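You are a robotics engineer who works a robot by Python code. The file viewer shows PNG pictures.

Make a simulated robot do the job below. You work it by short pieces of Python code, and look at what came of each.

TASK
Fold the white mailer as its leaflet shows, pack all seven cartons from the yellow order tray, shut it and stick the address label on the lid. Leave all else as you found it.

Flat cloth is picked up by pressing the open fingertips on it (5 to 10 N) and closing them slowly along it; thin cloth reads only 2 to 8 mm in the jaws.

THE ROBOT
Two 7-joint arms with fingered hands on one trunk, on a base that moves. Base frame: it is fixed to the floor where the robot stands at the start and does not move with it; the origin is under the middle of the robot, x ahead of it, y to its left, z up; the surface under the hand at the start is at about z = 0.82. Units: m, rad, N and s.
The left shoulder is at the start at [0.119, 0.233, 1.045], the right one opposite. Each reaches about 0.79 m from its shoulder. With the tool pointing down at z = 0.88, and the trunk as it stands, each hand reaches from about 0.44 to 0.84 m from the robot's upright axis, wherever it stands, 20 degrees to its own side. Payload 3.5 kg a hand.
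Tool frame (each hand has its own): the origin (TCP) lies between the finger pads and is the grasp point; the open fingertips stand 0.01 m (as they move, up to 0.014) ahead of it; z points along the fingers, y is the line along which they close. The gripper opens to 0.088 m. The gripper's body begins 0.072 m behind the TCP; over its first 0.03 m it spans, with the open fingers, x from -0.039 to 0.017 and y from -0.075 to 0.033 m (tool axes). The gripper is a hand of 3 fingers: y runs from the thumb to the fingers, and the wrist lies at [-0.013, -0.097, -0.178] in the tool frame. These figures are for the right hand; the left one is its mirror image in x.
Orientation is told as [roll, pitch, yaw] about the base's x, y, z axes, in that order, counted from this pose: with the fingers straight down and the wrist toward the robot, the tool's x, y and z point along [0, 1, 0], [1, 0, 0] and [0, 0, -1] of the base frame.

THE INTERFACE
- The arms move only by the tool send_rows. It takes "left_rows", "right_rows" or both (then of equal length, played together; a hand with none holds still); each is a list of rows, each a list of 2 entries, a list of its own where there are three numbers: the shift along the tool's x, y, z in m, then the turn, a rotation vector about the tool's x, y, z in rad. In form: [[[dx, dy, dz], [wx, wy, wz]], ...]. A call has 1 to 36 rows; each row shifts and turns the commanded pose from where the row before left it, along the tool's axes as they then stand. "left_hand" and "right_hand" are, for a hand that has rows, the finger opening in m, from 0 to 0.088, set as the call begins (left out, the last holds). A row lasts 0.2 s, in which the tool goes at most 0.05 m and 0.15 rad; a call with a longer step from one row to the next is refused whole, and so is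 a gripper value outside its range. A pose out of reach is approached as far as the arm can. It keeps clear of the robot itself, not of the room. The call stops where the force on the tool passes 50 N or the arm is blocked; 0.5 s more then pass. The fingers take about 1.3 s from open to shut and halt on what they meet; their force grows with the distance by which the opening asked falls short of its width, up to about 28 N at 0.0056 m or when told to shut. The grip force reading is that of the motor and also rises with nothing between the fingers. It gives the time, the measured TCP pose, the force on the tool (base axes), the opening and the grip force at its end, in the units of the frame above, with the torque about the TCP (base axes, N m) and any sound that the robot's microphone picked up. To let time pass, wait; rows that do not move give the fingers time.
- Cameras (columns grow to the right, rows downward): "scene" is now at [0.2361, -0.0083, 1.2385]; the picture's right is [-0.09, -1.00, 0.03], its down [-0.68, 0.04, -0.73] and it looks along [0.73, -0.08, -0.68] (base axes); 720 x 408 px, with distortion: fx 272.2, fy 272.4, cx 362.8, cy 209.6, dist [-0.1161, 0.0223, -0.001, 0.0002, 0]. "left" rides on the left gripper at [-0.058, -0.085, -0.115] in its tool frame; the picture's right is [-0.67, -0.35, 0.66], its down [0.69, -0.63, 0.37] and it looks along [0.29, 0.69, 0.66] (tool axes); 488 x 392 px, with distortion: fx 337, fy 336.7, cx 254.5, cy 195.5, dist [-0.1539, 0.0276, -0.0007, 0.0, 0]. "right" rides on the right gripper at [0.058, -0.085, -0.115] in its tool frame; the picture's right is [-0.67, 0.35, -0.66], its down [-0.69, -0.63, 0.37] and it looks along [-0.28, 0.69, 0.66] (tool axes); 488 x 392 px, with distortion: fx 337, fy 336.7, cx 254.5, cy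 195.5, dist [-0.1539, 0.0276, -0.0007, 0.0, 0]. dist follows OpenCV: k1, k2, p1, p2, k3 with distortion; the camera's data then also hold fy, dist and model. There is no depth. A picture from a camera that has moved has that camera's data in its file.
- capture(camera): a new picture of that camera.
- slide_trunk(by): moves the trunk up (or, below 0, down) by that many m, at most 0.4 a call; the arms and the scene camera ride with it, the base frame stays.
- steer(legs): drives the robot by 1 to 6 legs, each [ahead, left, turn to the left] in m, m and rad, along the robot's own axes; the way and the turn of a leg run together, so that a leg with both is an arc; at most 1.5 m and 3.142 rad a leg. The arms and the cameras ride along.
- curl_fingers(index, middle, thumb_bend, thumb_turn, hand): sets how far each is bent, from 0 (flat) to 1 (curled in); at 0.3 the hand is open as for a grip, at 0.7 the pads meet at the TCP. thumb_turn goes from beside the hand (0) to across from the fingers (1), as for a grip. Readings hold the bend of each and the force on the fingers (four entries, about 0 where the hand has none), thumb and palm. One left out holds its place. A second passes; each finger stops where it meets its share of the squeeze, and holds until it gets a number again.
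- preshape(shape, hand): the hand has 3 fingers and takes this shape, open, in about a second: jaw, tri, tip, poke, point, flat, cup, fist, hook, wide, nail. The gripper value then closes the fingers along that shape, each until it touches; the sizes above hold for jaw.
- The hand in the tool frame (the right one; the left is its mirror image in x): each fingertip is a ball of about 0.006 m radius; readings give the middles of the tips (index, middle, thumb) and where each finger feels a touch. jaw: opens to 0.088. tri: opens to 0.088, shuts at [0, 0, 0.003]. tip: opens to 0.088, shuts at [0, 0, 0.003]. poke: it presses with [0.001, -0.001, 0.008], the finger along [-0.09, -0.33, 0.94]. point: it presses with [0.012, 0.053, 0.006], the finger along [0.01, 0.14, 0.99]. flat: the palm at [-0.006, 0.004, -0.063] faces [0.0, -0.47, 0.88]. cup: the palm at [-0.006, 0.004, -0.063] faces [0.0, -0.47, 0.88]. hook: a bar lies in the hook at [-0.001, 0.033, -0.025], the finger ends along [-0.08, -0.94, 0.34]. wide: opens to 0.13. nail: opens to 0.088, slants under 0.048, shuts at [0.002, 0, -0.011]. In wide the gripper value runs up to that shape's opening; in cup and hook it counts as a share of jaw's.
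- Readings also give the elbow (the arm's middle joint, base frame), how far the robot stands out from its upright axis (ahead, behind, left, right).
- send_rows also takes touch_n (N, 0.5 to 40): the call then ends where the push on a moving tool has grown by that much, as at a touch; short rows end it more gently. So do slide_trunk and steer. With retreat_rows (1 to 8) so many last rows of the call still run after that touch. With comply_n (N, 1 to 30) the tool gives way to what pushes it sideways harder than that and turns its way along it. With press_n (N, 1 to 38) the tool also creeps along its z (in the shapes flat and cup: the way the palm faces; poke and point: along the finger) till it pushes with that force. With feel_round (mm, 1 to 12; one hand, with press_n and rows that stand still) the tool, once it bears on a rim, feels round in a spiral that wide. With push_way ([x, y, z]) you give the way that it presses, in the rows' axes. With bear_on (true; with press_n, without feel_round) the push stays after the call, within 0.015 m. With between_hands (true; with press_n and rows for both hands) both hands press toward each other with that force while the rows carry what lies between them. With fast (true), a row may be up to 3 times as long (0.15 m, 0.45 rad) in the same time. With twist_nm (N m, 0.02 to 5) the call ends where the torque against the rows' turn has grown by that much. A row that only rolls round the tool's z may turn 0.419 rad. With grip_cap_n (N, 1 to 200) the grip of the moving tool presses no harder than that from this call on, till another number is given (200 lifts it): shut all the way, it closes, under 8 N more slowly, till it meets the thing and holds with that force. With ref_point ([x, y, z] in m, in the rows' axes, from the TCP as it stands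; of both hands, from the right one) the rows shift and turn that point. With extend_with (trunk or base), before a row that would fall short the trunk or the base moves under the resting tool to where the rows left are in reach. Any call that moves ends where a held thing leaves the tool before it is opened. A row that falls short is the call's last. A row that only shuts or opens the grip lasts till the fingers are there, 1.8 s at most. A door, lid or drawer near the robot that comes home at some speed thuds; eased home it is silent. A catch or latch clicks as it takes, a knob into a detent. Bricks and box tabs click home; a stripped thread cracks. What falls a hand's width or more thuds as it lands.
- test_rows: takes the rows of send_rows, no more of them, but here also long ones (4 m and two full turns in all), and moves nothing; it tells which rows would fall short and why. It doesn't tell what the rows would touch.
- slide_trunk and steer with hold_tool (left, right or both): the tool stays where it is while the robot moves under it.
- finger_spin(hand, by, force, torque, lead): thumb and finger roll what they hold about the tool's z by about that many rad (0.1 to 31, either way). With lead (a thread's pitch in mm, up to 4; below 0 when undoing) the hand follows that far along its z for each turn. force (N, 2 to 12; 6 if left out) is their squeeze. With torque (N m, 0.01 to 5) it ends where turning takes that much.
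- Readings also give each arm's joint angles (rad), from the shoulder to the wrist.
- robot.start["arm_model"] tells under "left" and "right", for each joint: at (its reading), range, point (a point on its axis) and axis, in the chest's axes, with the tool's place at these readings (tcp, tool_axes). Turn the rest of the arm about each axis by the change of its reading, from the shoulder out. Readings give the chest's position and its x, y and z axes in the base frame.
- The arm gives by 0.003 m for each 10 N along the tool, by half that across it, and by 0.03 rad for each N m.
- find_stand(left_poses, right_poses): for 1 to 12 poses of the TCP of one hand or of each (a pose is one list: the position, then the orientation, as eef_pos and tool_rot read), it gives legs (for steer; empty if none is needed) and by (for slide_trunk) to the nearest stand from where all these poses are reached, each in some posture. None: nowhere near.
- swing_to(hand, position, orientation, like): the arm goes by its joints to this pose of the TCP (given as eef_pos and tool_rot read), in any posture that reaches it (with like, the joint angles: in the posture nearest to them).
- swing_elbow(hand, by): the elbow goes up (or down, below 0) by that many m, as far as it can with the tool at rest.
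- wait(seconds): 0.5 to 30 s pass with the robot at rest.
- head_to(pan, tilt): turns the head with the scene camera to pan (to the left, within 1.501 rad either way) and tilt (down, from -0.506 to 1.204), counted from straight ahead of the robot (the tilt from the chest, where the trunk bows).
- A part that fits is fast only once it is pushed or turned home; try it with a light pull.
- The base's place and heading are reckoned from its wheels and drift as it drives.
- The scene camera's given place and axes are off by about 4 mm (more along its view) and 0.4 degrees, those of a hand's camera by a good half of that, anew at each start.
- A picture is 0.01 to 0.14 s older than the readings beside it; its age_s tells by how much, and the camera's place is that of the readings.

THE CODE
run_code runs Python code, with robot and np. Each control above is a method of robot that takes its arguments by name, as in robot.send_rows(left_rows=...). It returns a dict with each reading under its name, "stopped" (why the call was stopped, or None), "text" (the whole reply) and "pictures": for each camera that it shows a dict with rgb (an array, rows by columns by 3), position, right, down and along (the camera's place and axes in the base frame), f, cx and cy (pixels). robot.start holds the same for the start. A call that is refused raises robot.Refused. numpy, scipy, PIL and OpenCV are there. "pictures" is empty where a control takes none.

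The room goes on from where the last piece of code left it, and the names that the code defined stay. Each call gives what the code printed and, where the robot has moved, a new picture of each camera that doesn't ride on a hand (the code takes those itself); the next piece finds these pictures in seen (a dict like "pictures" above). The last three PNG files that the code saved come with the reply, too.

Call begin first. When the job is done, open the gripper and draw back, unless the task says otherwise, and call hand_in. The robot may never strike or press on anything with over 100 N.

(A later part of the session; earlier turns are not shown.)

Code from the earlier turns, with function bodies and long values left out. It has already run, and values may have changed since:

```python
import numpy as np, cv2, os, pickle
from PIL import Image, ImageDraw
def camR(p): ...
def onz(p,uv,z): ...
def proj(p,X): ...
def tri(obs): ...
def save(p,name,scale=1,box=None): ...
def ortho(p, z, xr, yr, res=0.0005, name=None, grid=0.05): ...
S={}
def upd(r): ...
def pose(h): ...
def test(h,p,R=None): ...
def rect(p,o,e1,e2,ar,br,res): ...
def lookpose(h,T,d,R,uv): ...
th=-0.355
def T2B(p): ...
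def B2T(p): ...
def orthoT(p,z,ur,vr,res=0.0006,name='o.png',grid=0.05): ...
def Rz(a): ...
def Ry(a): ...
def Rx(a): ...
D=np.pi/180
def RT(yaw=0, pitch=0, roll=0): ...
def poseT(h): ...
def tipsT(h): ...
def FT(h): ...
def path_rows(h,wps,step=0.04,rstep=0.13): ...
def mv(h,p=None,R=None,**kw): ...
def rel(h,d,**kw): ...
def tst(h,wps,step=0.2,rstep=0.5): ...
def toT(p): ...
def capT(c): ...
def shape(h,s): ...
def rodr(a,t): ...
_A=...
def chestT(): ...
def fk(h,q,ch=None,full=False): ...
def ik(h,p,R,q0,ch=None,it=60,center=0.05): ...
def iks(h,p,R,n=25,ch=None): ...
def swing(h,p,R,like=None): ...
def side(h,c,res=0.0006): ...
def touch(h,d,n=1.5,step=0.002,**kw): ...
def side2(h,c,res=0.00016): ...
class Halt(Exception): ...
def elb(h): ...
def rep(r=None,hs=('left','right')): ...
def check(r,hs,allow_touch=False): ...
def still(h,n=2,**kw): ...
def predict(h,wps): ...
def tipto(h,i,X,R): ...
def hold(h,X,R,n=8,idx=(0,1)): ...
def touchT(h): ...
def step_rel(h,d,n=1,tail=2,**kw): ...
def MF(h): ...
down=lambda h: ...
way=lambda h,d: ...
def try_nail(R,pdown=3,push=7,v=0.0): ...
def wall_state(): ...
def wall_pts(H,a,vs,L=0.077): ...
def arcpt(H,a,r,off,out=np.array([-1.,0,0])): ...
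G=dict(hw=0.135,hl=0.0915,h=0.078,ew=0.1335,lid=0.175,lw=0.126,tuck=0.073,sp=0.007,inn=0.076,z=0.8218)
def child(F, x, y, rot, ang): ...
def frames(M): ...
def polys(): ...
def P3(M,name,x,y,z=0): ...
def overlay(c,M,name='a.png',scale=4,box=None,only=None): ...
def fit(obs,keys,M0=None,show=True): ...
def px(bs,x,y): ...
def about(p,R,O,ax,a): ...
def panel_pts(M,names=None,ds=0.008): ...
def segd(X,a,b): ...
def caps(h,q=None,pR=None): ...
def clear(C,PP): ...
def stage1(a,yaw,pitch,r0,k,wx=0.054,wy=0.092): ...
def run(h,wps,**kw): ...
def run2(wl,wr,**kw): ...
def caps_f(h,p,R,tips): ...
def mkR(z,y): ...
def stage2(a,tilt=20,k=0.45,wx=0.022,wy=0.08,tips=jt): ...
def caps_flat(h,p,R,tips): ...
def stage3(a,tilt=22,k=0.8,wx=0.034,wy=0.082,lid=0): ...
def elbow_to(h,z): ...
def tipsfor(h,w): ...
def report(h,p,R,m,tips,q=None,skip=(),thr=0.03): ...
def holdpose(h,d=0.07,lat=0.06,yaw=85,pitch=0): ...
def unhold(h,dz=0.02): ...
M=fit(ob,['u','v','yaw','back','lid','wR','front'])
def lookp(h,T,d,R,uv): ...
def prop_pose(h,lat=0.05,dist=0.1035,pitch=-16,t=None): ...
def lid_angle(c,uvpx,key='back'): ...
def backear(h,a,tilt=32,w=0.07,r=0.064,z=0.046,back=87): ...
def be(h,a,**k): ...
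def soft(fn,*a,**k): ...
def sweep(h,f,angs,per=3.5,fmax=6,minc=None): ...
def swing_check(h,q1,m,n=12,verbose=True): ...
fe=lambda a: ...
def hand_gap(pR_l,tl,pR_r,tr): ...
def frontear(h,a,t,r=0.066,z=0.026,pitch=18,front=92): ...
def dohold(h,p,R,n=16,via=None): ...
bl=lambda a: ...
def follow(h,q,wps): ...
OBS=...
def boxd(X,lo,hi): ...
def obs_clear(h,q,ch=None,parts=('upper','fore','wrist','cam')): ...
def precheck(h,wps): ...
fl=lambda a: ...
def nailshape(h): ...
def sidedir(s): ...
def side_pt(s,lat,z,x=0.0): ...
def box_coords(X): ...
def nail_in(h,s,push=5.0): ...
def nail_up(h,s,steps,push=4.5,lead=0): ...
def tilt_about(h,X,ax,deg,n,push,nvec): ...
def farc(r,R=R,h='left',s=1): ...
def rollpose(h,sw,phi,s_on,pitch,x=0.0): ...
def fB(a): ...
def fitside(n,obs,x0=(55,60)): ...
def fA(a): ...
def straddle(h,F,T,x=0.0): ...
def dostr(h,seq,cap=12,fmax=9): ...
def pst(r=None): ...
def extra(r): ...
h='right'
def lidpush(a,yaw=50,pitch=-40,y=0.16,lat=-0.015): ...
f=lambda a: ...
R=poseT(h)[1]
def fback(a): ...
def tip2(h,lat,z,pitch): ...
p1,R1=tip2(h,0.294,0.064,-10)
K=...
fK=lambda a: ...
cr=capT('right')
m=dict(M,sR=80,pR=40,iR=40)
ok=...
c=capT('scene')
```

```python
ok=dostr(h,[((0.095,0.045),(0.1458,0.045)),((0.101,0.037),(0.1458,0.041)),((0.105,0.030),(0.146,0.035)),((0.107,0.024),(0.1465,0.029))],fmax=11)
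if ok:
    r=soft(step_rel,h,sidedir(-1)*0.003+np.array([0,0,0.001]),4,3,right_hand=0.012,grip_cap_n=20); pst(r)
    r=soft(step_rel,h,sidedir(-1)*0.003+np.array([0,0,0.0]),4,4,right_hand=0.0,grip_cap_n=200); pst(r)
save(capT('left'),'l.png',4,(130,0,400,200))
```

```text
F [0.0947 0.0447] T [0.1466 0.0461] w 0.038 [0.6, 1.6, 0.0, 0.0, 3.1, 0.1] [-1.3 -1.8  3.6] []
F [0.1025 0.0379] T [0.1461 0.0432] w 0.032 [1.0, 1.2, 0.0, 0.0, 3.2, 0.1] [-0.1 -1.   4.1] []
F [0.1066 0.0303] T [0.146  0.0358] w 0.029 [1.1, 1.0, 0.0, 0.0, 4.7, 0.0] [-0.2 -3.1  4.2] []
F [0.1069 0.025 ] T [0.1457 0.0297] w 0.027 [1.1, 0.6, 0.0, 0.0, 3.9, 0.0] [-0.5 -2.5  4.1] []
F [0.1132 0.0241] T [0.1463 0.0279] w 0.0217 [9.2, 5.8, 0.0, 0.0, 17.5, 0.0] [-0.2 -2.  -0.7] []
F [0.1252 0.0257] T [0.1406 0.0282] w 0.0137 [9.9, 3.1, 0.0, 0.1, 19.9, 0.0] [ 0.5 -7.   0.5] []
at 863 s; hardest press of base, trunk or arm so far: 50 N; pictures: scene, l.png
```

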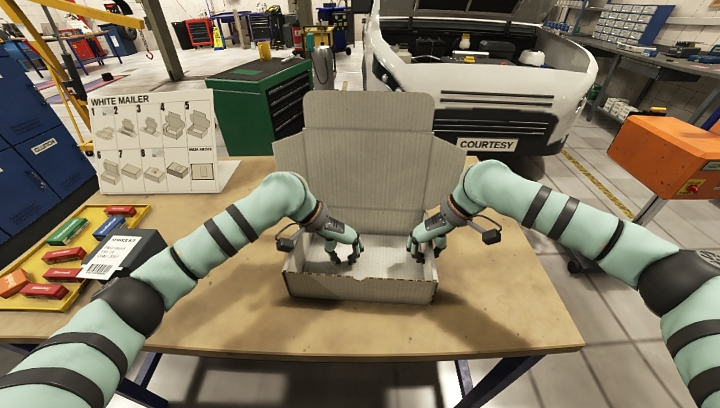

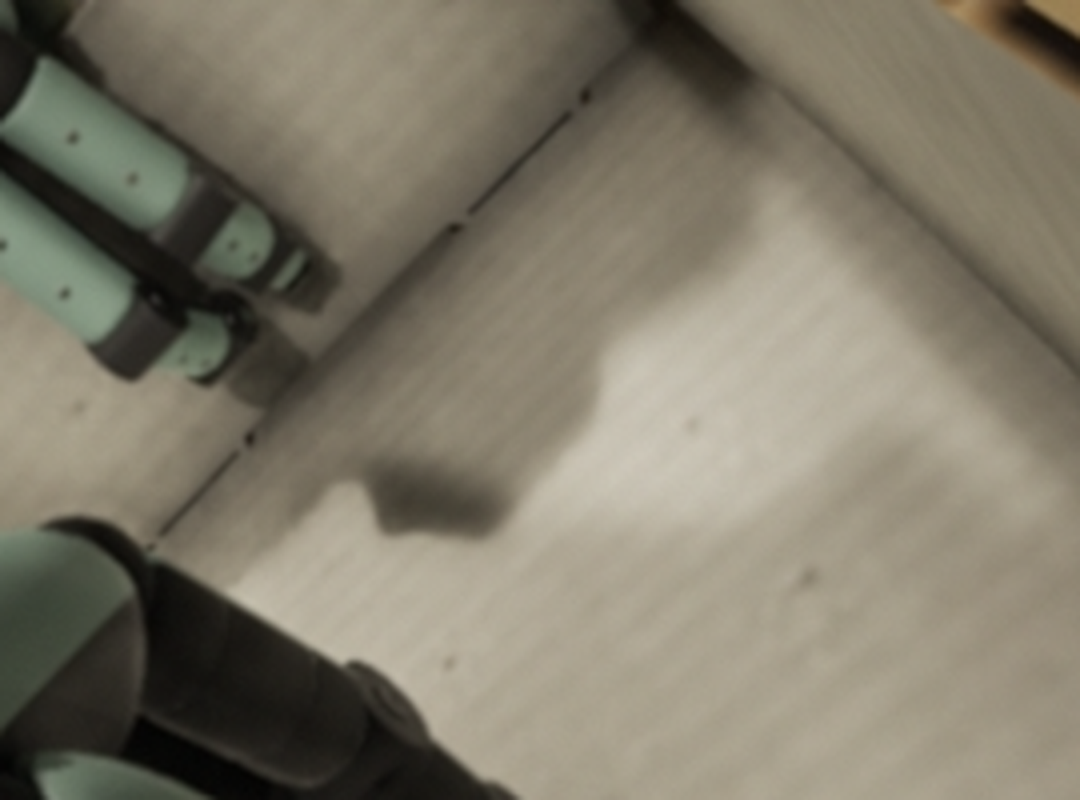

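```python
for k in range(2):
    r=soft(step_rel,h,sidedir(-1)*0.001+np.array([0,0,-0.0012]),2,3); pst(r)
r=soft(step_rel,h,sidedir(-1)*0.001,2,3,right_hand=0.02); pst(r)
save(capT('left'),'l.png',4,(130,0,400,200))
```

```text
F [0.1258 0.0256] T [0.1418 0.0279] w 0.0101 [14.9, 5.0, 0.1, 0.0, 24.9, 0.0] [ 3.  -6.   0.2] []
F [0.1282 0.0266] T [0.1439 0.0289] w 0.0102 [12.7, 6.5, 0.1, 0.0, 24.4, 0.0] [-3.4 -5.1  2.6] []
F [0.1185 0.0217] T [0.15   0.0266] w 0.021 [0.1, 0.1, 0.0, 0.0, 0.0, 0.0] [0.3 0.5 0.5] ['heard: click, click, click, click']
at 869 s; hardest press of base, trunk or arm so far: 50 N; pictures: scene, l.png
```

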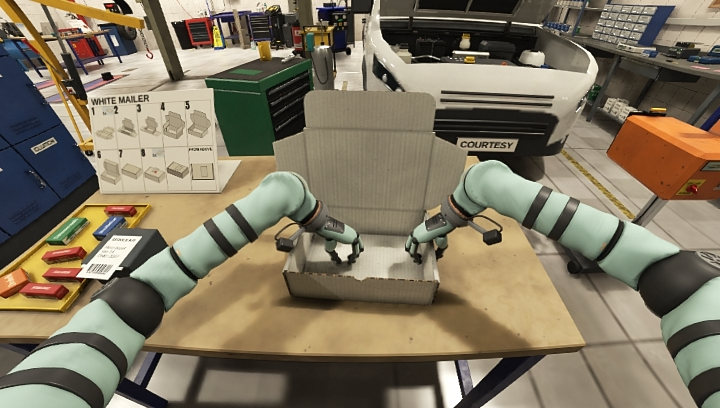

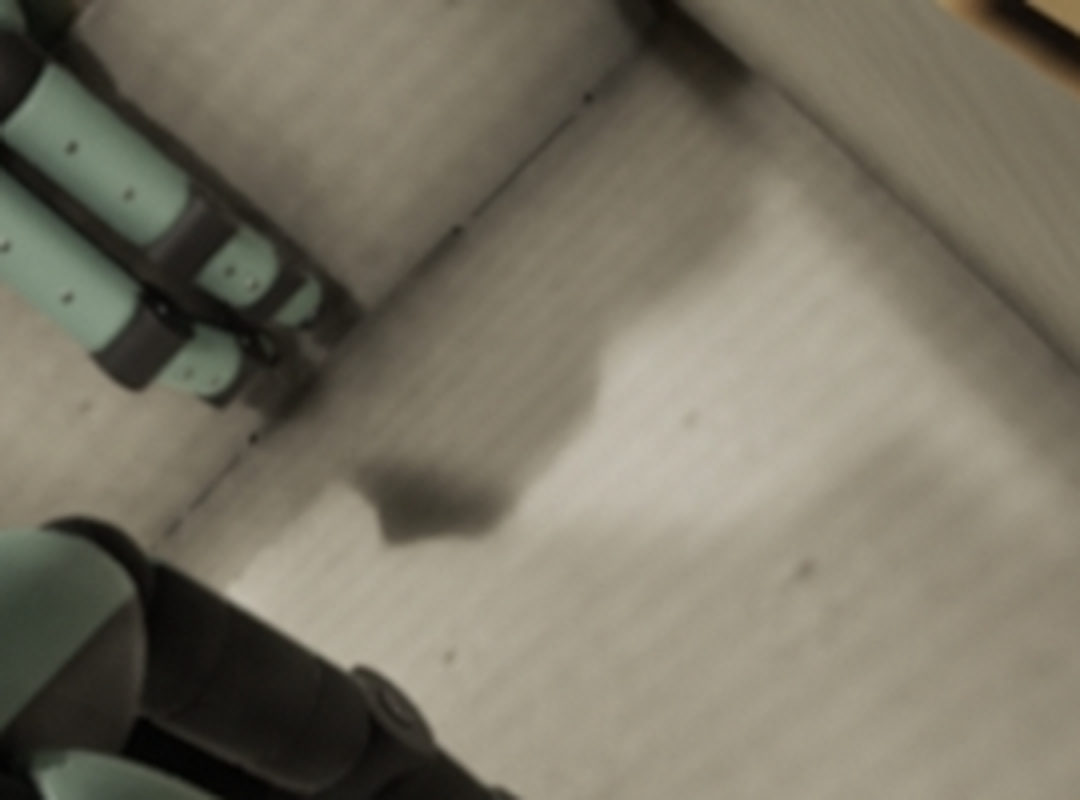

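```python
M.update(sR=90,pR=90,iR=90,eFR=90,eBR=90)
r=soft(still,h,3,right_hand=0.04); pst(r)
p,R=poseT(h); soft(mv,h,p+np.array([0,0,0.09])-sidedir(-1)*0.005,R,step=0.02,quiet=True)
unhold('left'); soft(rel,'left',[0,0,0.10],quiet=True)
pl,Rl=poseT('left'); mv('left',pl+sidedir(1)*0.08+[0,0,0.0],Rl)
print(extra(r))
c=capT('scene'); bs=overlay(c,M,'a.png'); save(capT('left'),'l.png',2); save(capT('right'),'r.png',2)
```

```text
F [0.1078 0.0203] T [0.1603 0.0276] w 0.0399 [0.0, 0.0, 0.1, 0.0, 0.0, 0.1] [ 0.1 -0.7 -0.7] []
L p [0.6427 0.0281 0.9424] ypr [-85.8  -0.3   0.1] F [-0.6 -0.  -0.5] w 0.0131 ff [0.0, 0.1, 0.0, 0.0, 0.0, 0.0] elb [0.43 0.29 1.04]
[]
at 875 s; hardest press of base, trunk or arm so far: 50 N; pictures: scene, a.png, l.png, r.png
```

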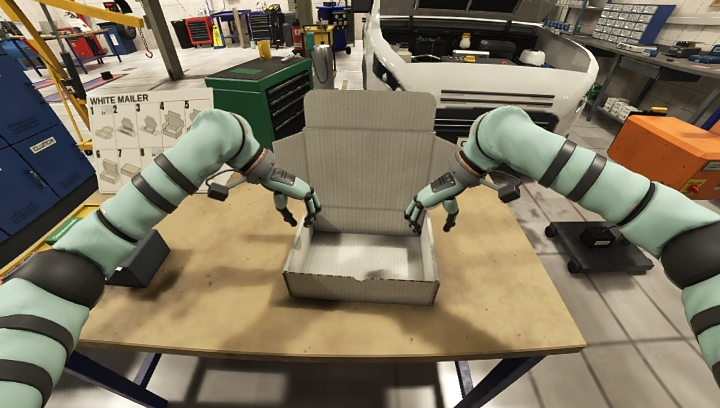

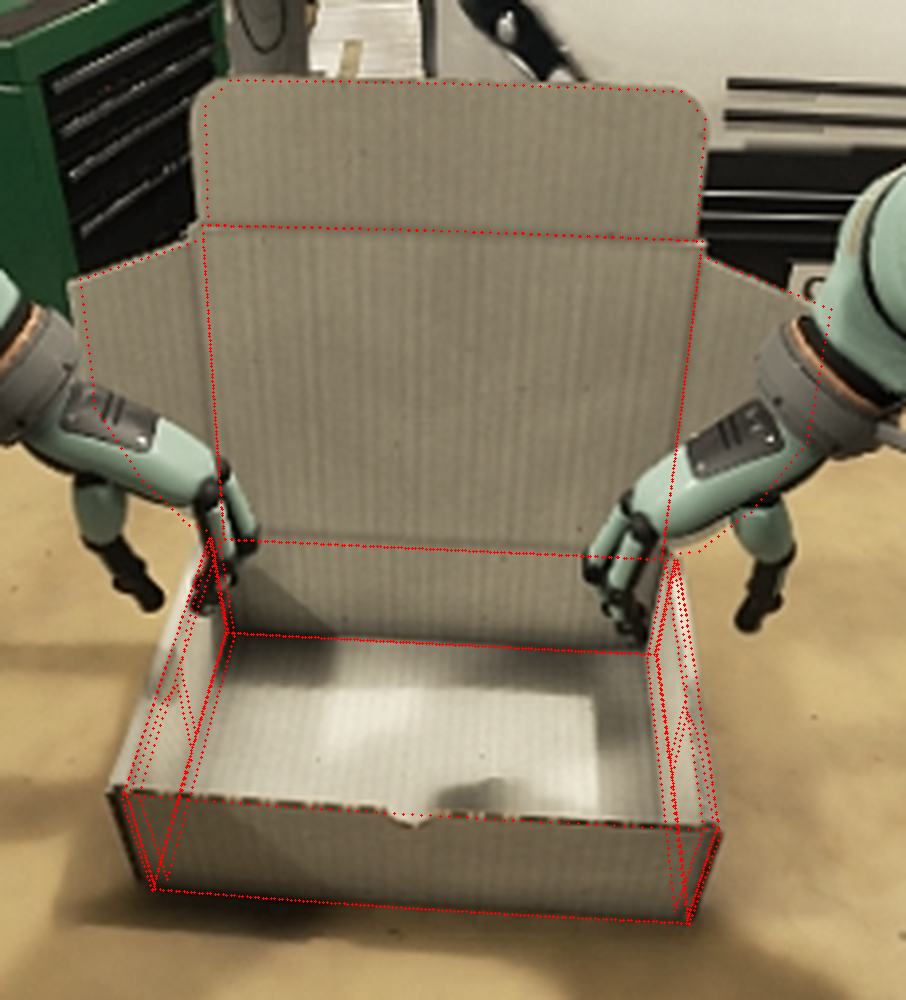

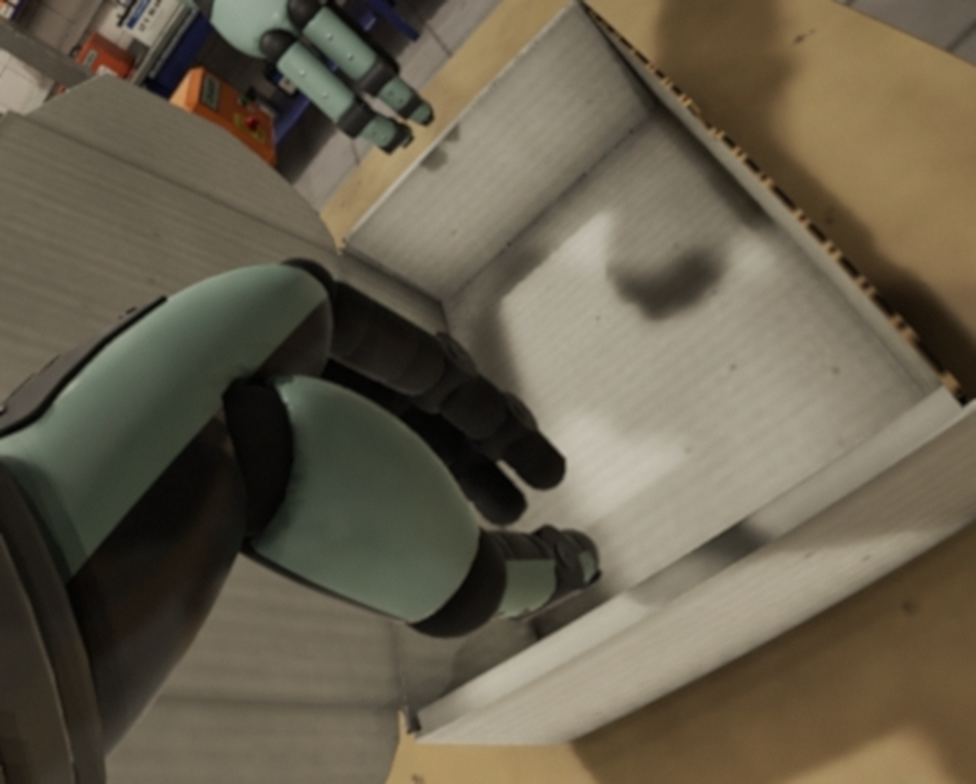

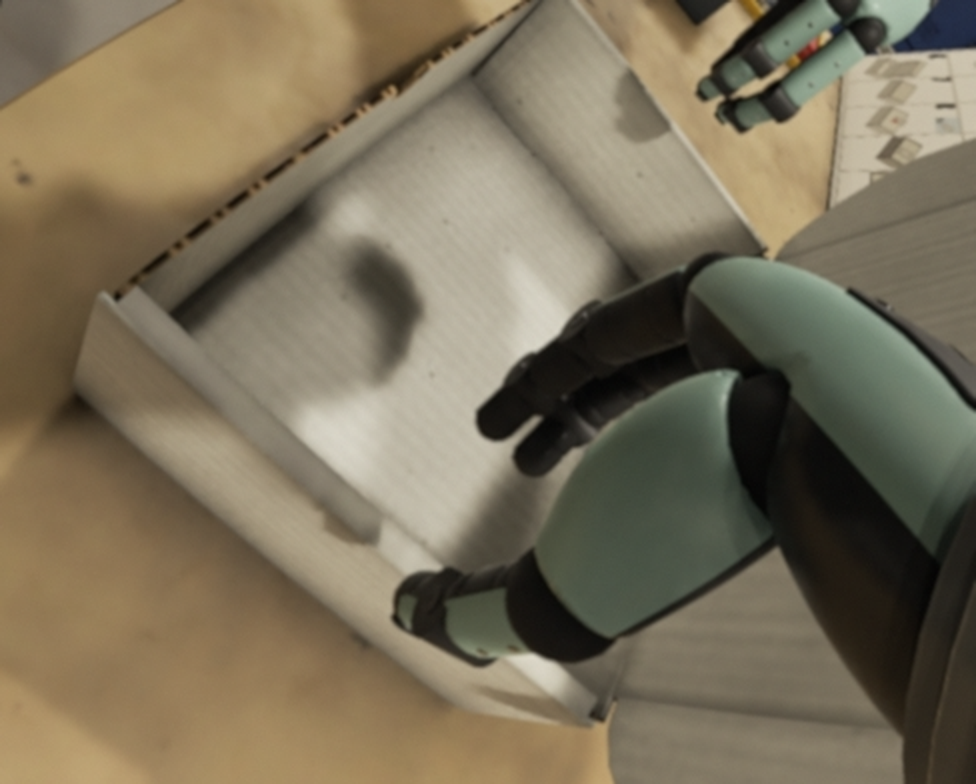

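```python
cl=capT('left'); cr=capT('right')
print(_A['left']['rng'].T, chestT()[0], fk('left',S['left_joint angles'],full=True)[2][:4])
print(S['robot x, y, heading'])
for hh,s in(('left',1),('right',-1)):
    wps=[(poseT(hh)[0]+[0,0,0.05],poseT(hh)[1]),(np.array([0.55,-0.09+s*0.22,1.0]),RT(-s*55,-15))]
    print(hh,predict(hh,wps))
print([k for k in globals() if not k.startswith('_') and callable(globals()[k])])
```

```text
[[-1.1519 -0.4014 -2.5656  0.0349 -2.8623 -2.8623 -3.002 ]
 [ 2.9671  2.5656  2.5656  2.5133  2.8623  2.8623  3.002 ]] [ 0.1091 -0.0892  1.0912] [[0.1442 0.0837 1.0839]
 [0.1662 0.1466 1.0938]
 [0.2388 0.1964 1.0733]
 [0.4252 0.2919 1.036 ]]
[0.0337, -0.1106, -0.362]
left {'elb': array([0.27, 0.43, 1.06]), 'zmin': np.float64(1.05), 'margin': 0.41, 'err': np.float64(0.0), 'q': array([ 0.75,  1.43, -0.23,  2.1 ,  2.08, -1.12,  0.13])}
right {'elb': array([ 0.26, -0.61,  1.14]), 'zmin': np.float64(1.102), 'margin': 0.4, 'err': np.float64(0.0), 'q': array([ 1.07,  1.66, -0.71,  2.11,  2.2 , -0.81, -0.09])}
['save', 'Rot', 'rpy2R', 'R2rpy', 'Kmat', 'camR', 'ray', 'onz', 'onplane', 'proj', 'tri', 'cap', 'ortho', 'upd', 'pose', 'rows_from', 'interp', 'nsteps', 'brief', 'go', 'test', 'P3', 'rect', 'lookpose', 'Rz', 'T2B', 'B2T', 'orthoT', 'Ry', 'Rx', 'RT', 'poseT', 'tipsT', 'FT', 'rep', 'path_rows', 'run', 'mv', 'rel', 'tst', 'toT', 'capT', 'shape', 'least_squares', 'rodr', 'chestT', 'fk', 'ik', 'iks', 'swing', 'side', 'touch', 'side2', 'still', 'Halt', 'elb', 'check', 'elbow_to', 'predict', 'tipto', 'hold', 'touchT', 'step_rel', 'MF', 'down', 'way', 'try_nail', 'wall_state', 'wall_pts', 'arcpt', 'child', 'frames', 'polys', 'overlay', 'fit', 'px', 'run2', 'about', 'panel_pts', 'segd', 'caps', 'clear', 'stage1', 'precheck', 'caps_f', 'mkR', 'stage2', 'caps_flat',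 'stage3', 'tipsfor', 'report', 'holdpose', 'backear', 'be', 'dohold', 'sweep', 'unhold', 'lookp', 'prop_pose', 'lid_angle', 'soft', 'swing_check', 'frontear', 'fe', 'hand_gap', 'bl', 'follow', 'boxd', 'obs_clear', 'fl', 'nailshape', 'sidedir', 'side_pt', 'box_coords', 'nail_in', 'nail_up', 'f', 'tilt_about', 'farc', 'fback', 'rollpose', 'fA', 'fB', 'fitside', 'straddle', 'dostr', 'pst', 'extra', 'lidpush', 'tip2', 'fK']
at 875 s; hardest press of base, trunk or arm so far: 50 N; pictures: none, as the robot has not moved
```

```python
for hh,s in(('left',1),('right',-1)):
    run(hh,[(poseT(hh)[0]+[0,0,0.05],poseT(hh)[1]),(np.array([0.54,-0.09+s*0.24,1.02]),RT(-s*55,-15))],w=0.05)
def axisT():
    x,y,a=S['robot x, y, heading']; return np.r_[(Rz(th).T@np.array([x,y,0]))[:2],(a-th)]
def drive(u,v,hd=0.0,**kw):
    a=axisT(); d=Rz(a[2]).T@np.array([u-a[0],v-a[1],0])
    r=upd(robot.steer(legs=[[float(d[0]),float(d[1]),float(hd*D-a[2])]],**kw)); print('axis',axisT().round(4),r['stopped'],extra(r)); return r
r=drive(0.08,0.33)
c=capT('scene'); save(c,'s.png',2)
```

```text
L p [0.5386 0.1511 1.0205] ypr [-54.9 -15.2   0. ] F [0.1 0.4 0.4] w 0.0491 ff [0.0, 0.0, 0.0, 0.0, 0.1, 0.0] elb [0.25 0.44 1.08]
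R p [ 0.5395 -0.3299  1.0183] ypr [ 55.1 -15.2   0.2] F [-0.9 -0.3  0.6] w 0.0482 ff [0.0, 0.0, 0.0, 0.0, 0.0, 0.1] elb [ 0.23 -0.61  1.16]
axis [0.0758 0.3313 0.004 ] None []
at 883 s; hardest press of base, trunk or arm so far: 50 N; pictures: scene, s.png
```

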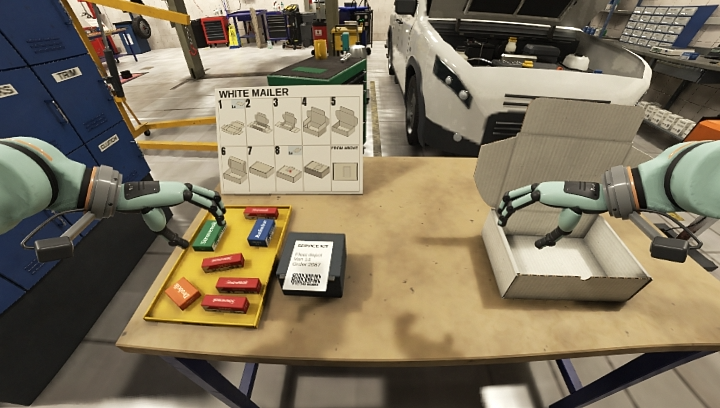

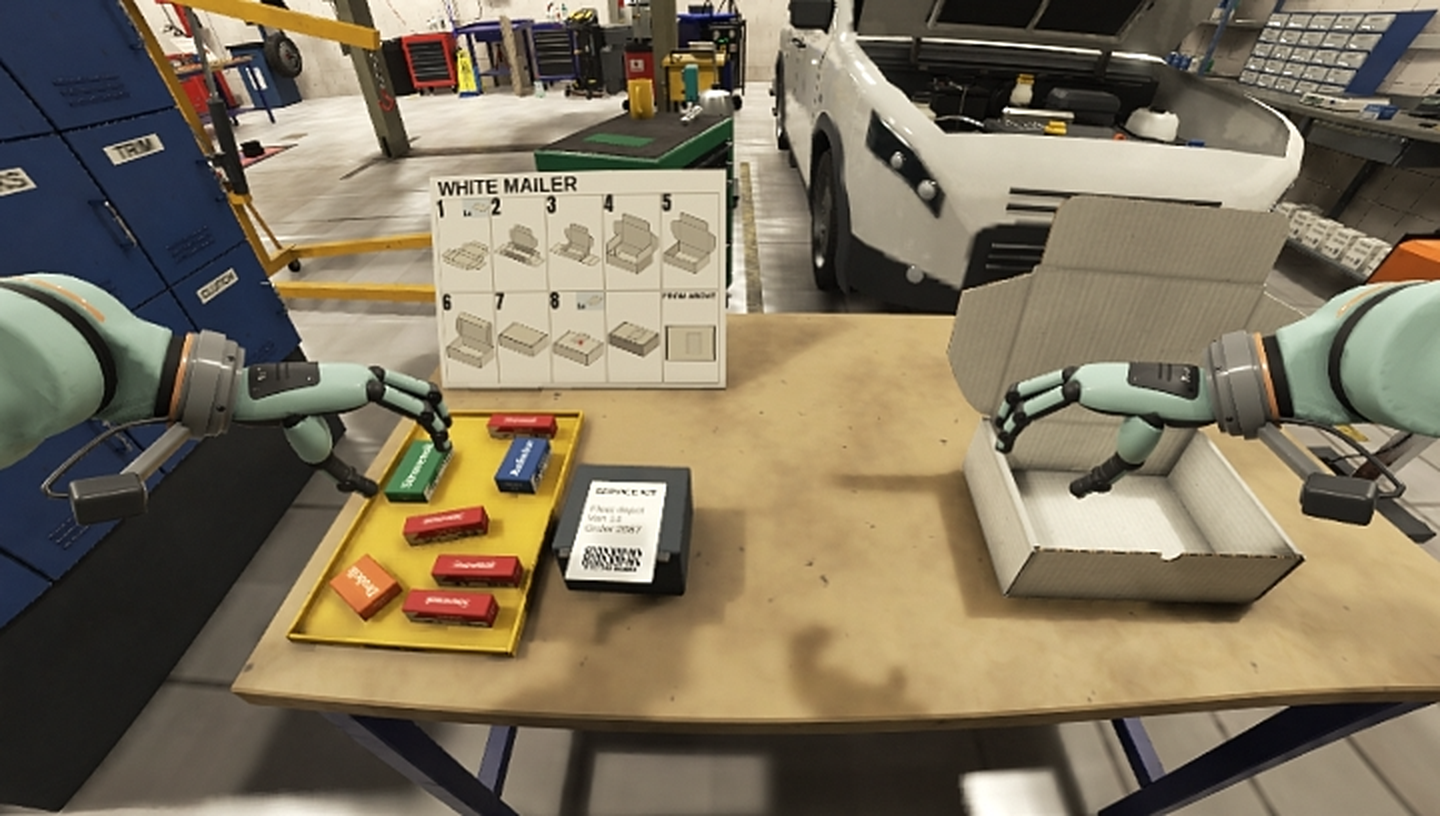

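```python
print('lockers base',onz(c,[(30,403),(100,305),(170,215)],0.0))
print('table corner',onz(c,(116,345),0.8205), 'front edge',onz(c,[(300,362),(500,359)],0.8205))
upd(robot.head_to(pan=0.45,tilt=0.55))
c1=capT('scene'); save(c1,'s.png',4,(220,110,470,310))
ortho(c1,0.85,(0.46,0.90),(0.35,0.82),0.0005,'o.png')
cl=capT('left'); save(cl,'l.png',2)
```

```text
lockers base [[0.4752 1.7865 0.    ]
 [0.942  1.8228 0.    ]
 [1.707  1.7954 0.    ]]
table corner [0.4423 0.7891 0.8205] front edge [[0.4354 0.4373 0.8205]
 [0.4358 0.095  0.8205]]
at 884 s; hardest press of base, trunk or arm so far: 50 N; pictures: scene, s.png, o.png, l.png
```

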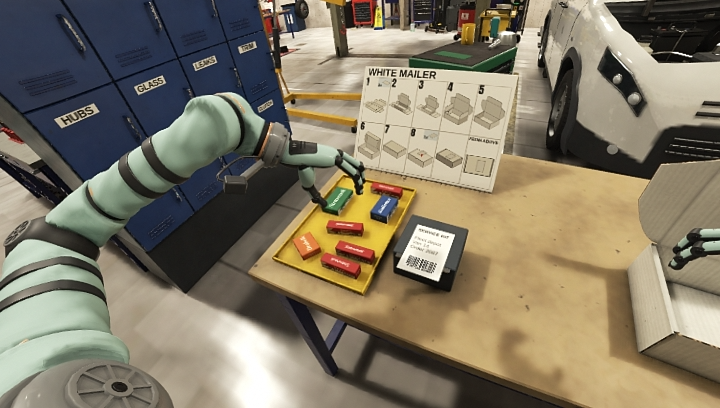

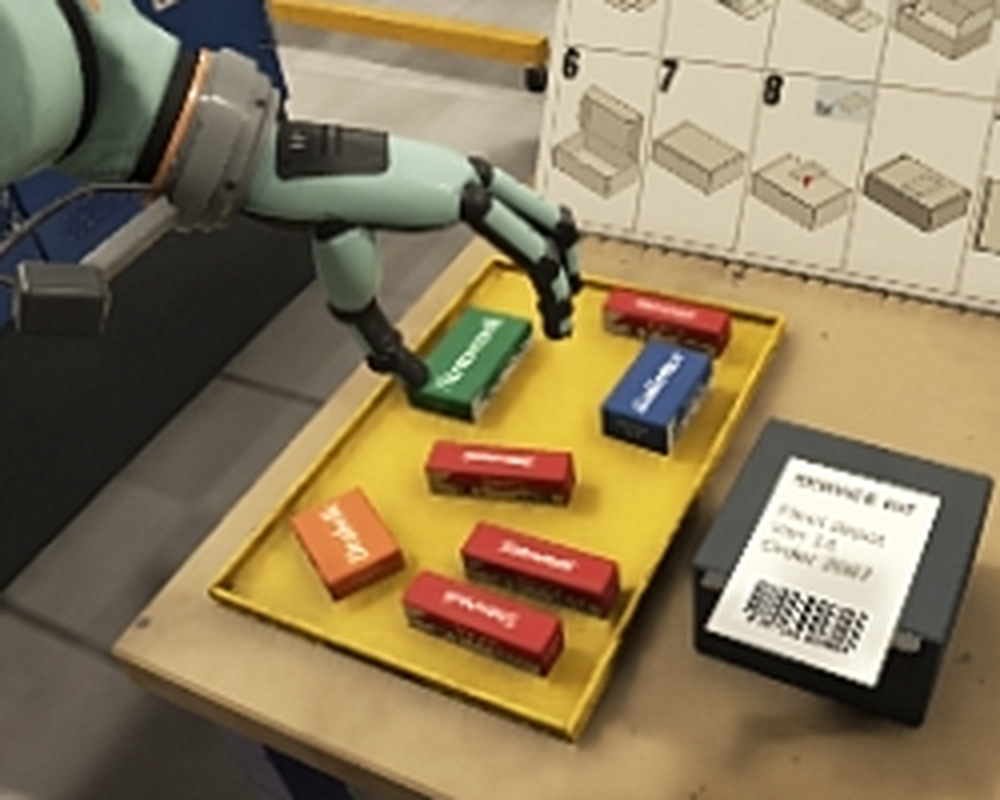

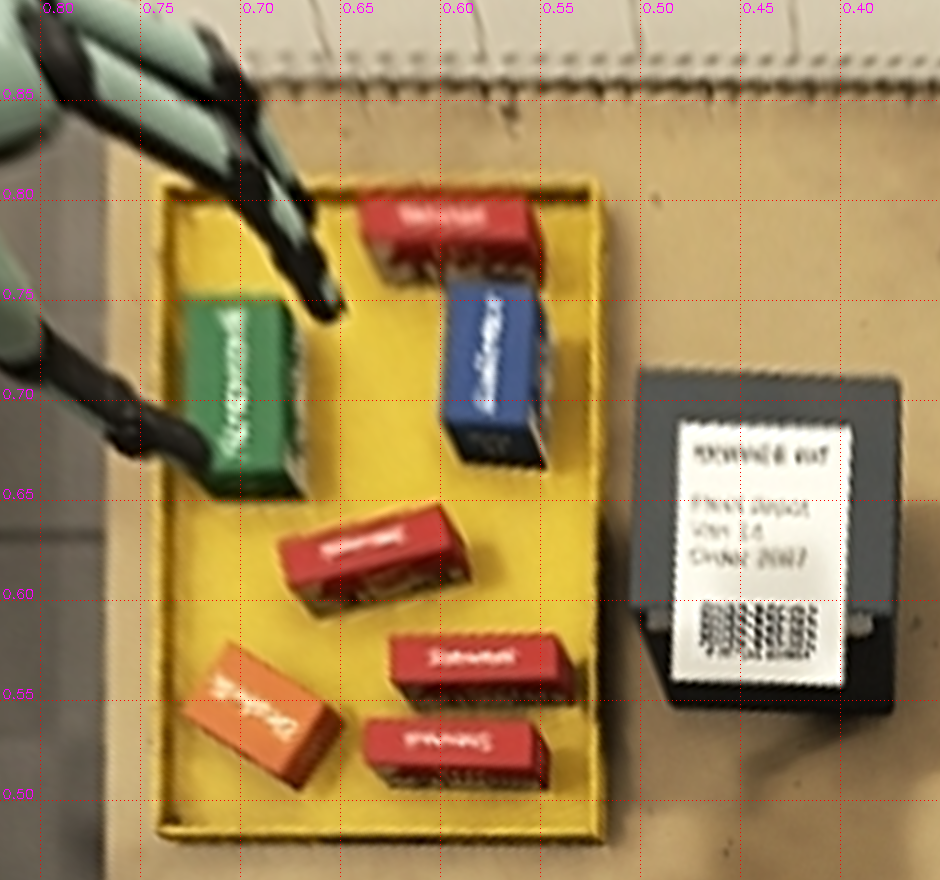

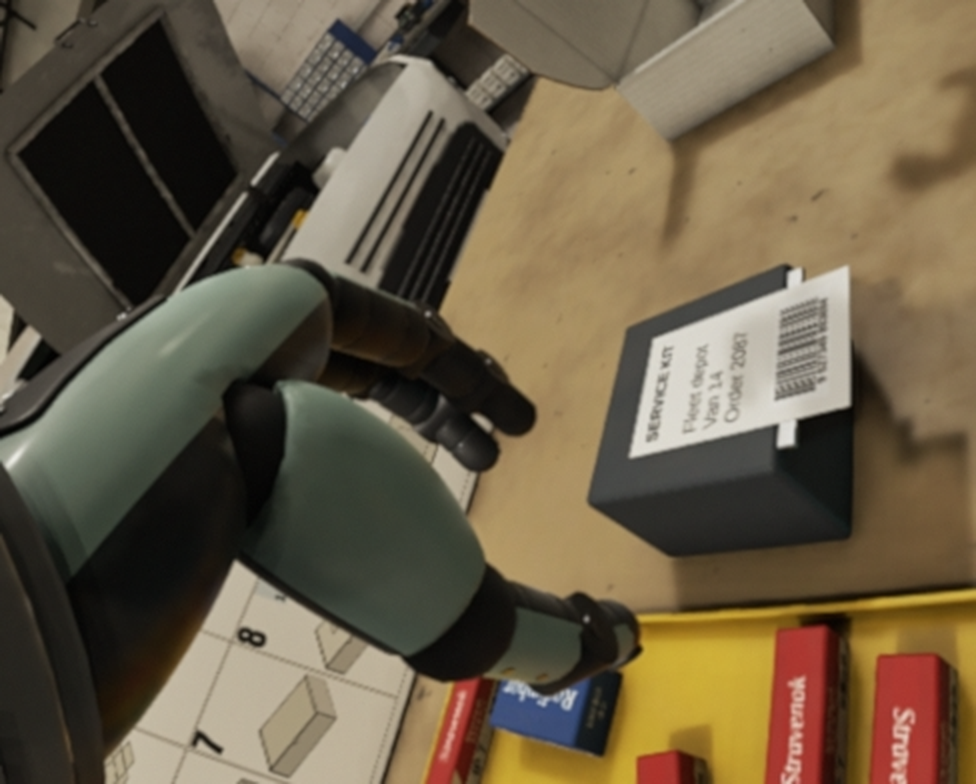

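```python
h='left'
p,R=np.array([0.60,0.73,1.0]),RT(-15,12)
print(predict(h,[(p,R)]))
mv(h,p,R,w=0.07)
cl=capT('left'); save(cl,'l.png',2.5)
c1=capT('scene'); save(c1,'s.png',5,(260,160,420,310))
```

```text
{'elb': array([0.28, 0.84, 1.12]), 'zmin': np.float64(1.096), 'margin': 0.48, 'err': np.float64(0.0), 'q': array([ 1.07,  1.54, -0.55,  1.66,  2.1 , -1.67,  0.66])}
L p [0.6016 0.7315 1.0002] ypr [-15.   12.   -0.1] F [-1.2 -0.5 -0.4] w 0.069 ff [0.1, 0.0, 0.0, 0.0, 0.0, 0.1] elb [0.28 0.85 1.12]
at 887 s; hardest press of base, trunk or arm so far: 50 N; pictures: scene, l.png, s.png
```

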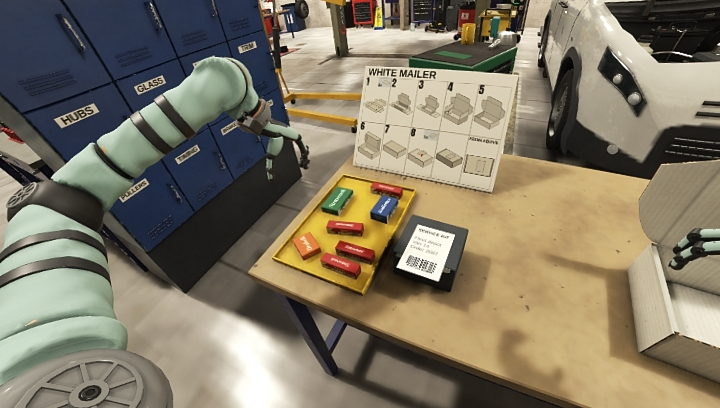

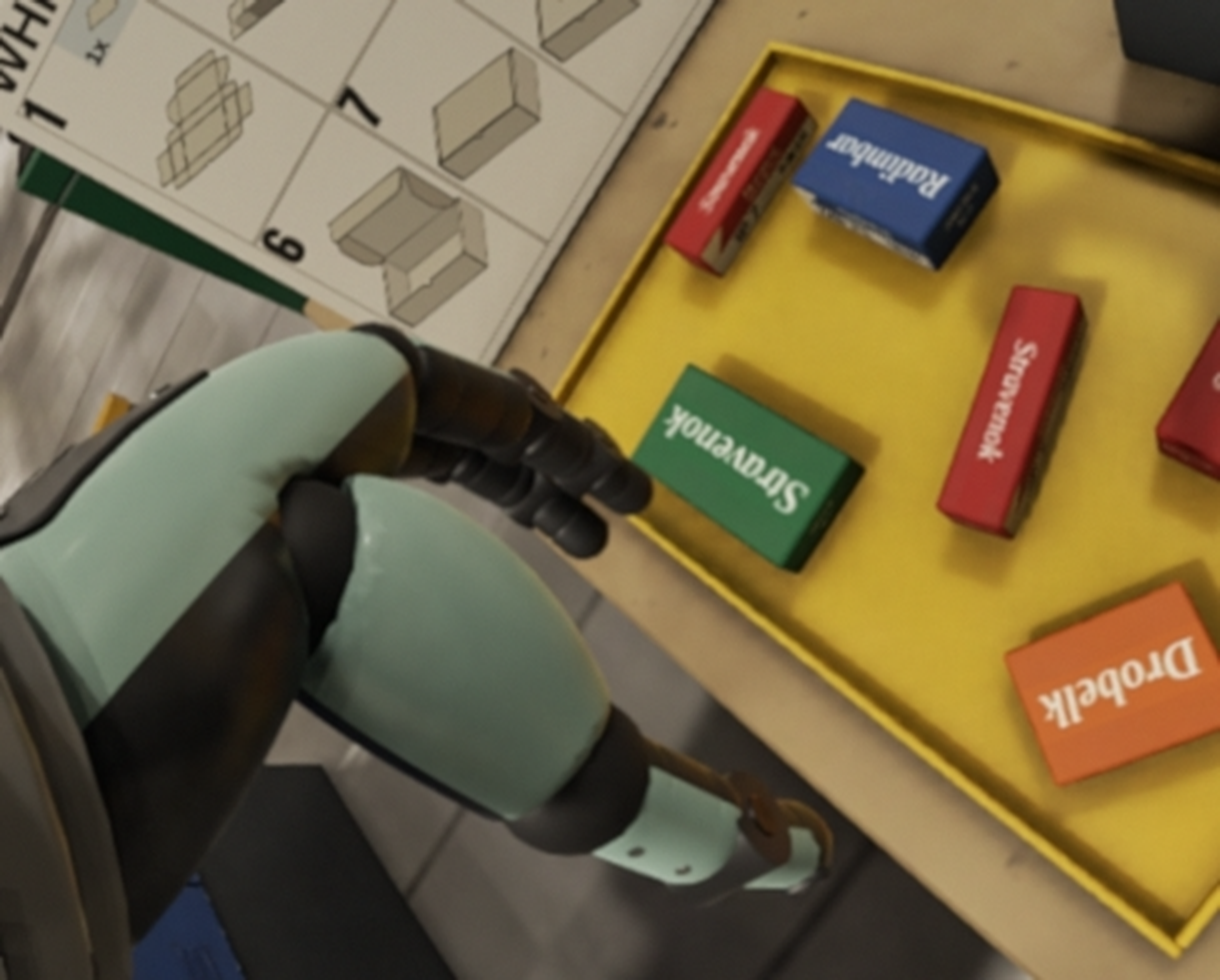

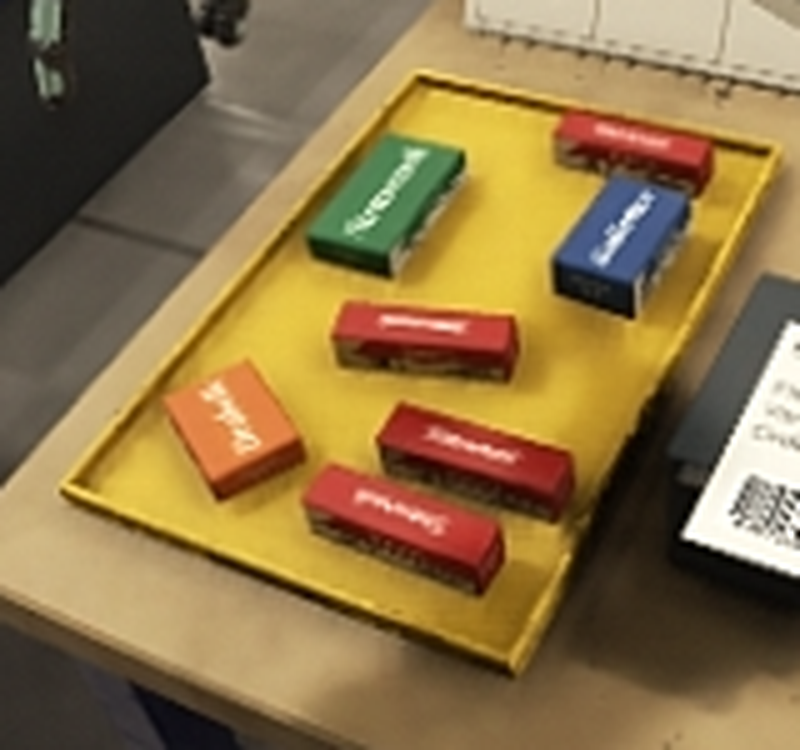

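```python
L=lambda x,y:((x+0.5)/2.5-0.5,(y+0.5)/2.5-0.5); Sx=lambda x,y:((x+0.5)/5-0.5+260,(y+0.5)/5-0.5+160)
cart={'R4':([(668,243),(762,88),(797,97),(703,255)],[(567,111),(713,135),(708,160),(556,135)]),
'blue':([(795,182),(853,98),(985,150),(922,252)],[(612,176),(690,193),(635,283),(553,260)]),
'R3':([(938,503),(1014,286),(1076,294),(1003,520)],[(345,301),(516,315),(513,349),(333,333)]),
'green':([(632,458),(691,364),(848,456),(782,565)],[(387,134),(465,151),(389,254),(308,235)]),
'orange':([(1005,657),(1181,582),(1237,708),(1060,786)],[(245,360),(300,436),(215,482),(165,403)])}
def rectfit(P):
    P=np.array(P); c_=P.mean(0); a=(P[1]-P[0]+P[2]-P[3])/2; b=(P[3]-P[0]+P[2]-P[1])/2
    if np.linalg.norm(a)<np.linalg.norm(b): a,b=b,a
    ang=np.degrees(np.arctan2(a[1],a[0])); ang=(ang+90)%180-90
    return c_,round(np.linalg.norm(a[:2]),4),round(np.linalg.norm(b[:2]),4),round(ang,1)
for k,(a,b) in cart.items():
    T=[tri([(cl,L(*x)),(c1,Sx(*y))]) for x,y in zip(a,b)]
    print(k,rectfit([t[0] for t in T]),[round(t[0][2],4) for t in T],np.round([max(t[1]) for t in T],1))
print('tray',[tri([(cl,L(*x)),(c1,Sx(*y))]) for x,y in(((771,43),(781,146)),((1178,955),(62,490)))])
for k,b in(('R2',[(398,402),(573,451),(557,490),(378,437)]),('R1',[(330,463),(503,518),(483,560),(304,500)])):
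    print(k,rectfit(onz(c1,[Sx(*y) for y in b],0.849)))
```

```text
R4 (array([0.7906, 0.597 , 0.8503]), np.float64(0.0829), np.float64(0.0184), np.float64(-86.5)) [np.float64(0.8516), np.float64(0.8517), np.float64(0.8475), np.float64(0.8502)] [0.9 2.1 2.6 1.1]
blue (array([0.72  , 0.5751, 0.8513]), np.float64(0.0646), np.float64(0.0435), np.float64(-4.1)) [np.float64(0.8533), np.float64(0.8539), np.float64(0.85), np.float64(0.8482)] [0.8 1.8 0.9 1.9]
R3 (array([0.6271, 0.6356, 0.8519]), np.float64(0.0824), np.float64(0.0214), np.float64(-73.8)) [np.float64(0.8541), np.float64(0.8502), np.float64(0.8482), np.float64(0.8551)] [0.9 0.7 1.5 0.7]
green (array([0.7101, 0.7037, 0.8473]), np.float64(0.0856), np.float64(0.0471), np.float64(0.7)) [np.float64(0.8486), np.float64(0.8469), np.float64(0.8466), np.float64(0.8472)] [0.4 0.8 0.3 0.3]
orange (array([0.5494, 0.6953, 0.8446]), np.float64(0.0567), np.float64(0.0413), np.float64(59.2)) [np.float64(0.8464), np.float64(0.8457), np.float64(0.8424), np.float64(0.844)] [1.2 0.5 2.1 0.7]
tray [(array([0.8263, 0.5262, 0.8353]), [0.7521957682044401, 0.3358195888680406]), (array([0.4903, 0.751 , 0.8359]), [1.021560063502882, 0.33018537372031015])]
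R2 (array([0.5732, 0.5833, 0.849 ]), np.float64(0.0842), np.float64(0.0212), np.float64(-88.3))
R1 (array([0.5313, 0.5957, 0.849 ]), np.float64(0.083), np.float64(0.0214), np.float64(-88.9))
at 887 s; hardest press of base, trunk or arm so far: 50 N; pictures: none, as the robot has not moved
```

```python
C={'R1':dict(c=(0.531,0.596),top=0.850,L=0.083,W=0.022,a=-89),'R2':dict(c=(0.573,0.583),top=0.850,L=0.083,W=0.022,a=-88.3),
'R3':dict(c=(0.627,0.636),top=0.850,L=0.083,W=0.022,a=-74),'R4':dict(c=(0.791,0.597),top=0.850,L=0.083,W=0.022,a=-86.5),
'blue':dict(c=(0.720,0.575),top=0.852,L=0.066,W=0.044,a=-4),'green':dict(c=(0.710,0.704),top=0.847,L=0.086,W=0.047,a=0.7),'orange':dict(c=(0.549,0.695),top=0.8446,L=0.057,W=0.041,a=59)}
def boxpose(x,lat,yaw,pitch=0,z=0.0145):
    return P3(M,'base',x,lat,z),RT(yaw+M['yaw'],pitch)
for nm,args,w in(('front L',(-0.03,0.05,0,0),0.055),('front L p8',(-0.03,0.05,0,8),0.055),('front R',(-0.03,-0.045,0,8),0.052),('back R',(0.04,-0.064,-90,0),0.05),('back L',(0.04,0.06,-90,0),0.052),('back L p6',(0.04,0.06,-90,6),0.052)):
    p,R=boxpose(*args); print(nm,report('left',p,R,M,tipsfor('left',w),None,skip=('base',),thr=0.015))
print(tipsfor('left',0.05))
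cp=caps_f('left',np.zeros(3),np.eye(3),tipsfor('left',0.05)); print(cp); print(caps('left',None,(np.zeros(3),np.eye(3))))
```

```text
front L {'thb': (0.013, 'front')}
front L p8 {}
front R {}
back R {'wrist': (0.009, 'lid')}
back L {'wrist': (0.009, 'lid')}
back L p6 {'wrist': (0.011, 'lid')}
[[-0.005  0.031  0.003]
 [ 0.009  0.031  0.003]
 [ 0.    -0.032  0.003]]
{'idx': (array([-0.008,  0.029, -0.061]), array([-0.005,  0.031,  0.003]), 0.007), 'mid': (array([ 0.012,  0.033, -0.072]), array([0.009, 0.031, 0.003]), 0.007), 'thb': (array([ 0.   , -0.022, -0.075]), array([ 0.   , -0.034, -0.036]), 0.013), 'tht': (array([ 0.   , -0.034, -0.036]), array([ 0.   , -0.032,  0.003]), 0.007)}
{'wrist': (array([ 0.013, -0.097, -0.178]), array([ 0.013, -0.062, -0.135]), 0.046), 'flange': (array([ 0.012, -0.055, -0.125]), array([ 0.011, -0.042, -0.11 ]), 0.034), 'cam': (array([-0.058, -0.087, -0.118]), array([-0.065, -0.1  , -0.13 ]), 0.021), 'camarm': (array([-0.058, -0.085, -0.115]), array([-0.01 , -0.06 , -0.125]), 0.008), 'palm': (array([ 0.008, -0.035, -0.098]), array([ 0.003,  0.02 , -0.068]), 0.02)}
at 887 s; hardest press of base, trunk or arm so far: 50 N; pictures: none, as the robot has not moved
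```

```python
def cart_pts(k):
    d=C[k]; a=d['a']*D; e1=np.array([np.cos(a),np.sin(a),0]); e2=np.array([-np.sin(a),np.cos(a),0]); c_=np.array([*d['c'],d['top']])
    return [c_+e1*d['L']/2*i+e2*d['W']/2*j for i,j in((1,1),(1,-1),(-1,-1),(-1,1))]
def draw(c,polys_,name,scale=2.5,box=None,pts=()):
    box=box or (0,0,c['rgb'].shape[1],c['rgb'].shape[0])
    im=Image.fromarray(c['rgb']).crop(box); im=np.array(im.resize((int(im.width*scale),int(im.height*scale)),Image.LANCZOS))
    for P in polys_:
        P=np.array(P)
        for a,b in zip(P,np.roll(P,1,0)):
            n=max(2,int(np.linalg.norm(a-b)/0.002)); Ls=a+(b-a)*np.linspace(0,1,n)[:,None]
            cc=(Ls-c['position'])@camR(c); ok=(cc[:,2]>0.02)&(np.hypot(cc[:,0],cc[:,1])<1.8*cc[:,2])
            if ok.sum()<2: continue
            for q in (proj(c,Ls[ok])+0.5-np.array(box[:2]))*scale-0.5: cv2.circle(im,(int(round(q[0])),int(round(q[1]))),1,(0,255,255),-1)
    for X in pts:
        q=(proj(c,X)+0.5-np.array(box[:2]))*scale-0.5; cv2.circle(im,(int(q[0]),int(q[1])),4,(255,0,255),1)
    Image.fromarray(im).save(name); return box,scale
OBS['tray']=([0.485,0.52,0.82],[0.83,0.755,0.855])
pg=np.array([0.552,0.5895,0.838]); Rg=RT(1.3,0)
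wps=[(pg+[0,0,0.14],Rg),(pg+[0,0,0.05],Rg),(pg,Rg)]
for k in (1,2,3):
    pr=predict(h,wps[:k]); print(pr,obs_clear(h,pr['q']))
```

```text
{'elb': array([0.3 , 0.84, 1.12]), 'zmin': np.float64(1.117), 'margin': 0.23, 'err': np.float64(0.0), 'q': array([ 1.14,  1.5 , -0.66,  2.28,  1.68, -1.68,  1.63])} (0.171, 'cam', 'printer')
{'elb': array([0.29, 0.84, 1.07]), 'zmin': np.float64(1.069), 'margin': 0.21, 'err': np.float64(0.0), 'q': array([ 0.93,  1.41, -0.73,  2.29,  1.34, -1.54,  1.64])} (0.091, 'cam', 'printer')
{'elb': array([0.29, 0.84, 1.04]), 'zmin': np.float64(1.038), 'margin': 0.21, 'err': np.float64(0.0), 'q': array([ 0.82,  1.34, -0.78,  2.26,  1.16, -1.47,  1.63])} (0.056, 'cam', 'printer')
at 887 s; hardest press of base, trunk or arm so far: 50 N; pictures: none, as the robot has not moved
```

```python
run(h,wps[:2],w=0.076)
cl=capT('left'); draw(cl,[cart_pts(k) for k in C],'l.png',pts=[pg+[0.044,0,-0.012],pg+[-0.044,0,-0.012]])
c1=capT('scene'); draw(c1,[cart_pts(k) for k in C],'s.png',5,(260,160,420,310))
```

```text
L p [0.5536 0.589  0.8865] ypr [ 1.4 -0.1  0.1] F [-0.2 -1.8 -0.2] w 0.0751 ff [0.1, 0.0, 0.0, 0.1, 0.0, 0.0] elb [0.3  0.84 1.07]
at 888 s; hardest press of base, trunk or arm so far: 50 N; pictures: scene, l.png, s.png
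```

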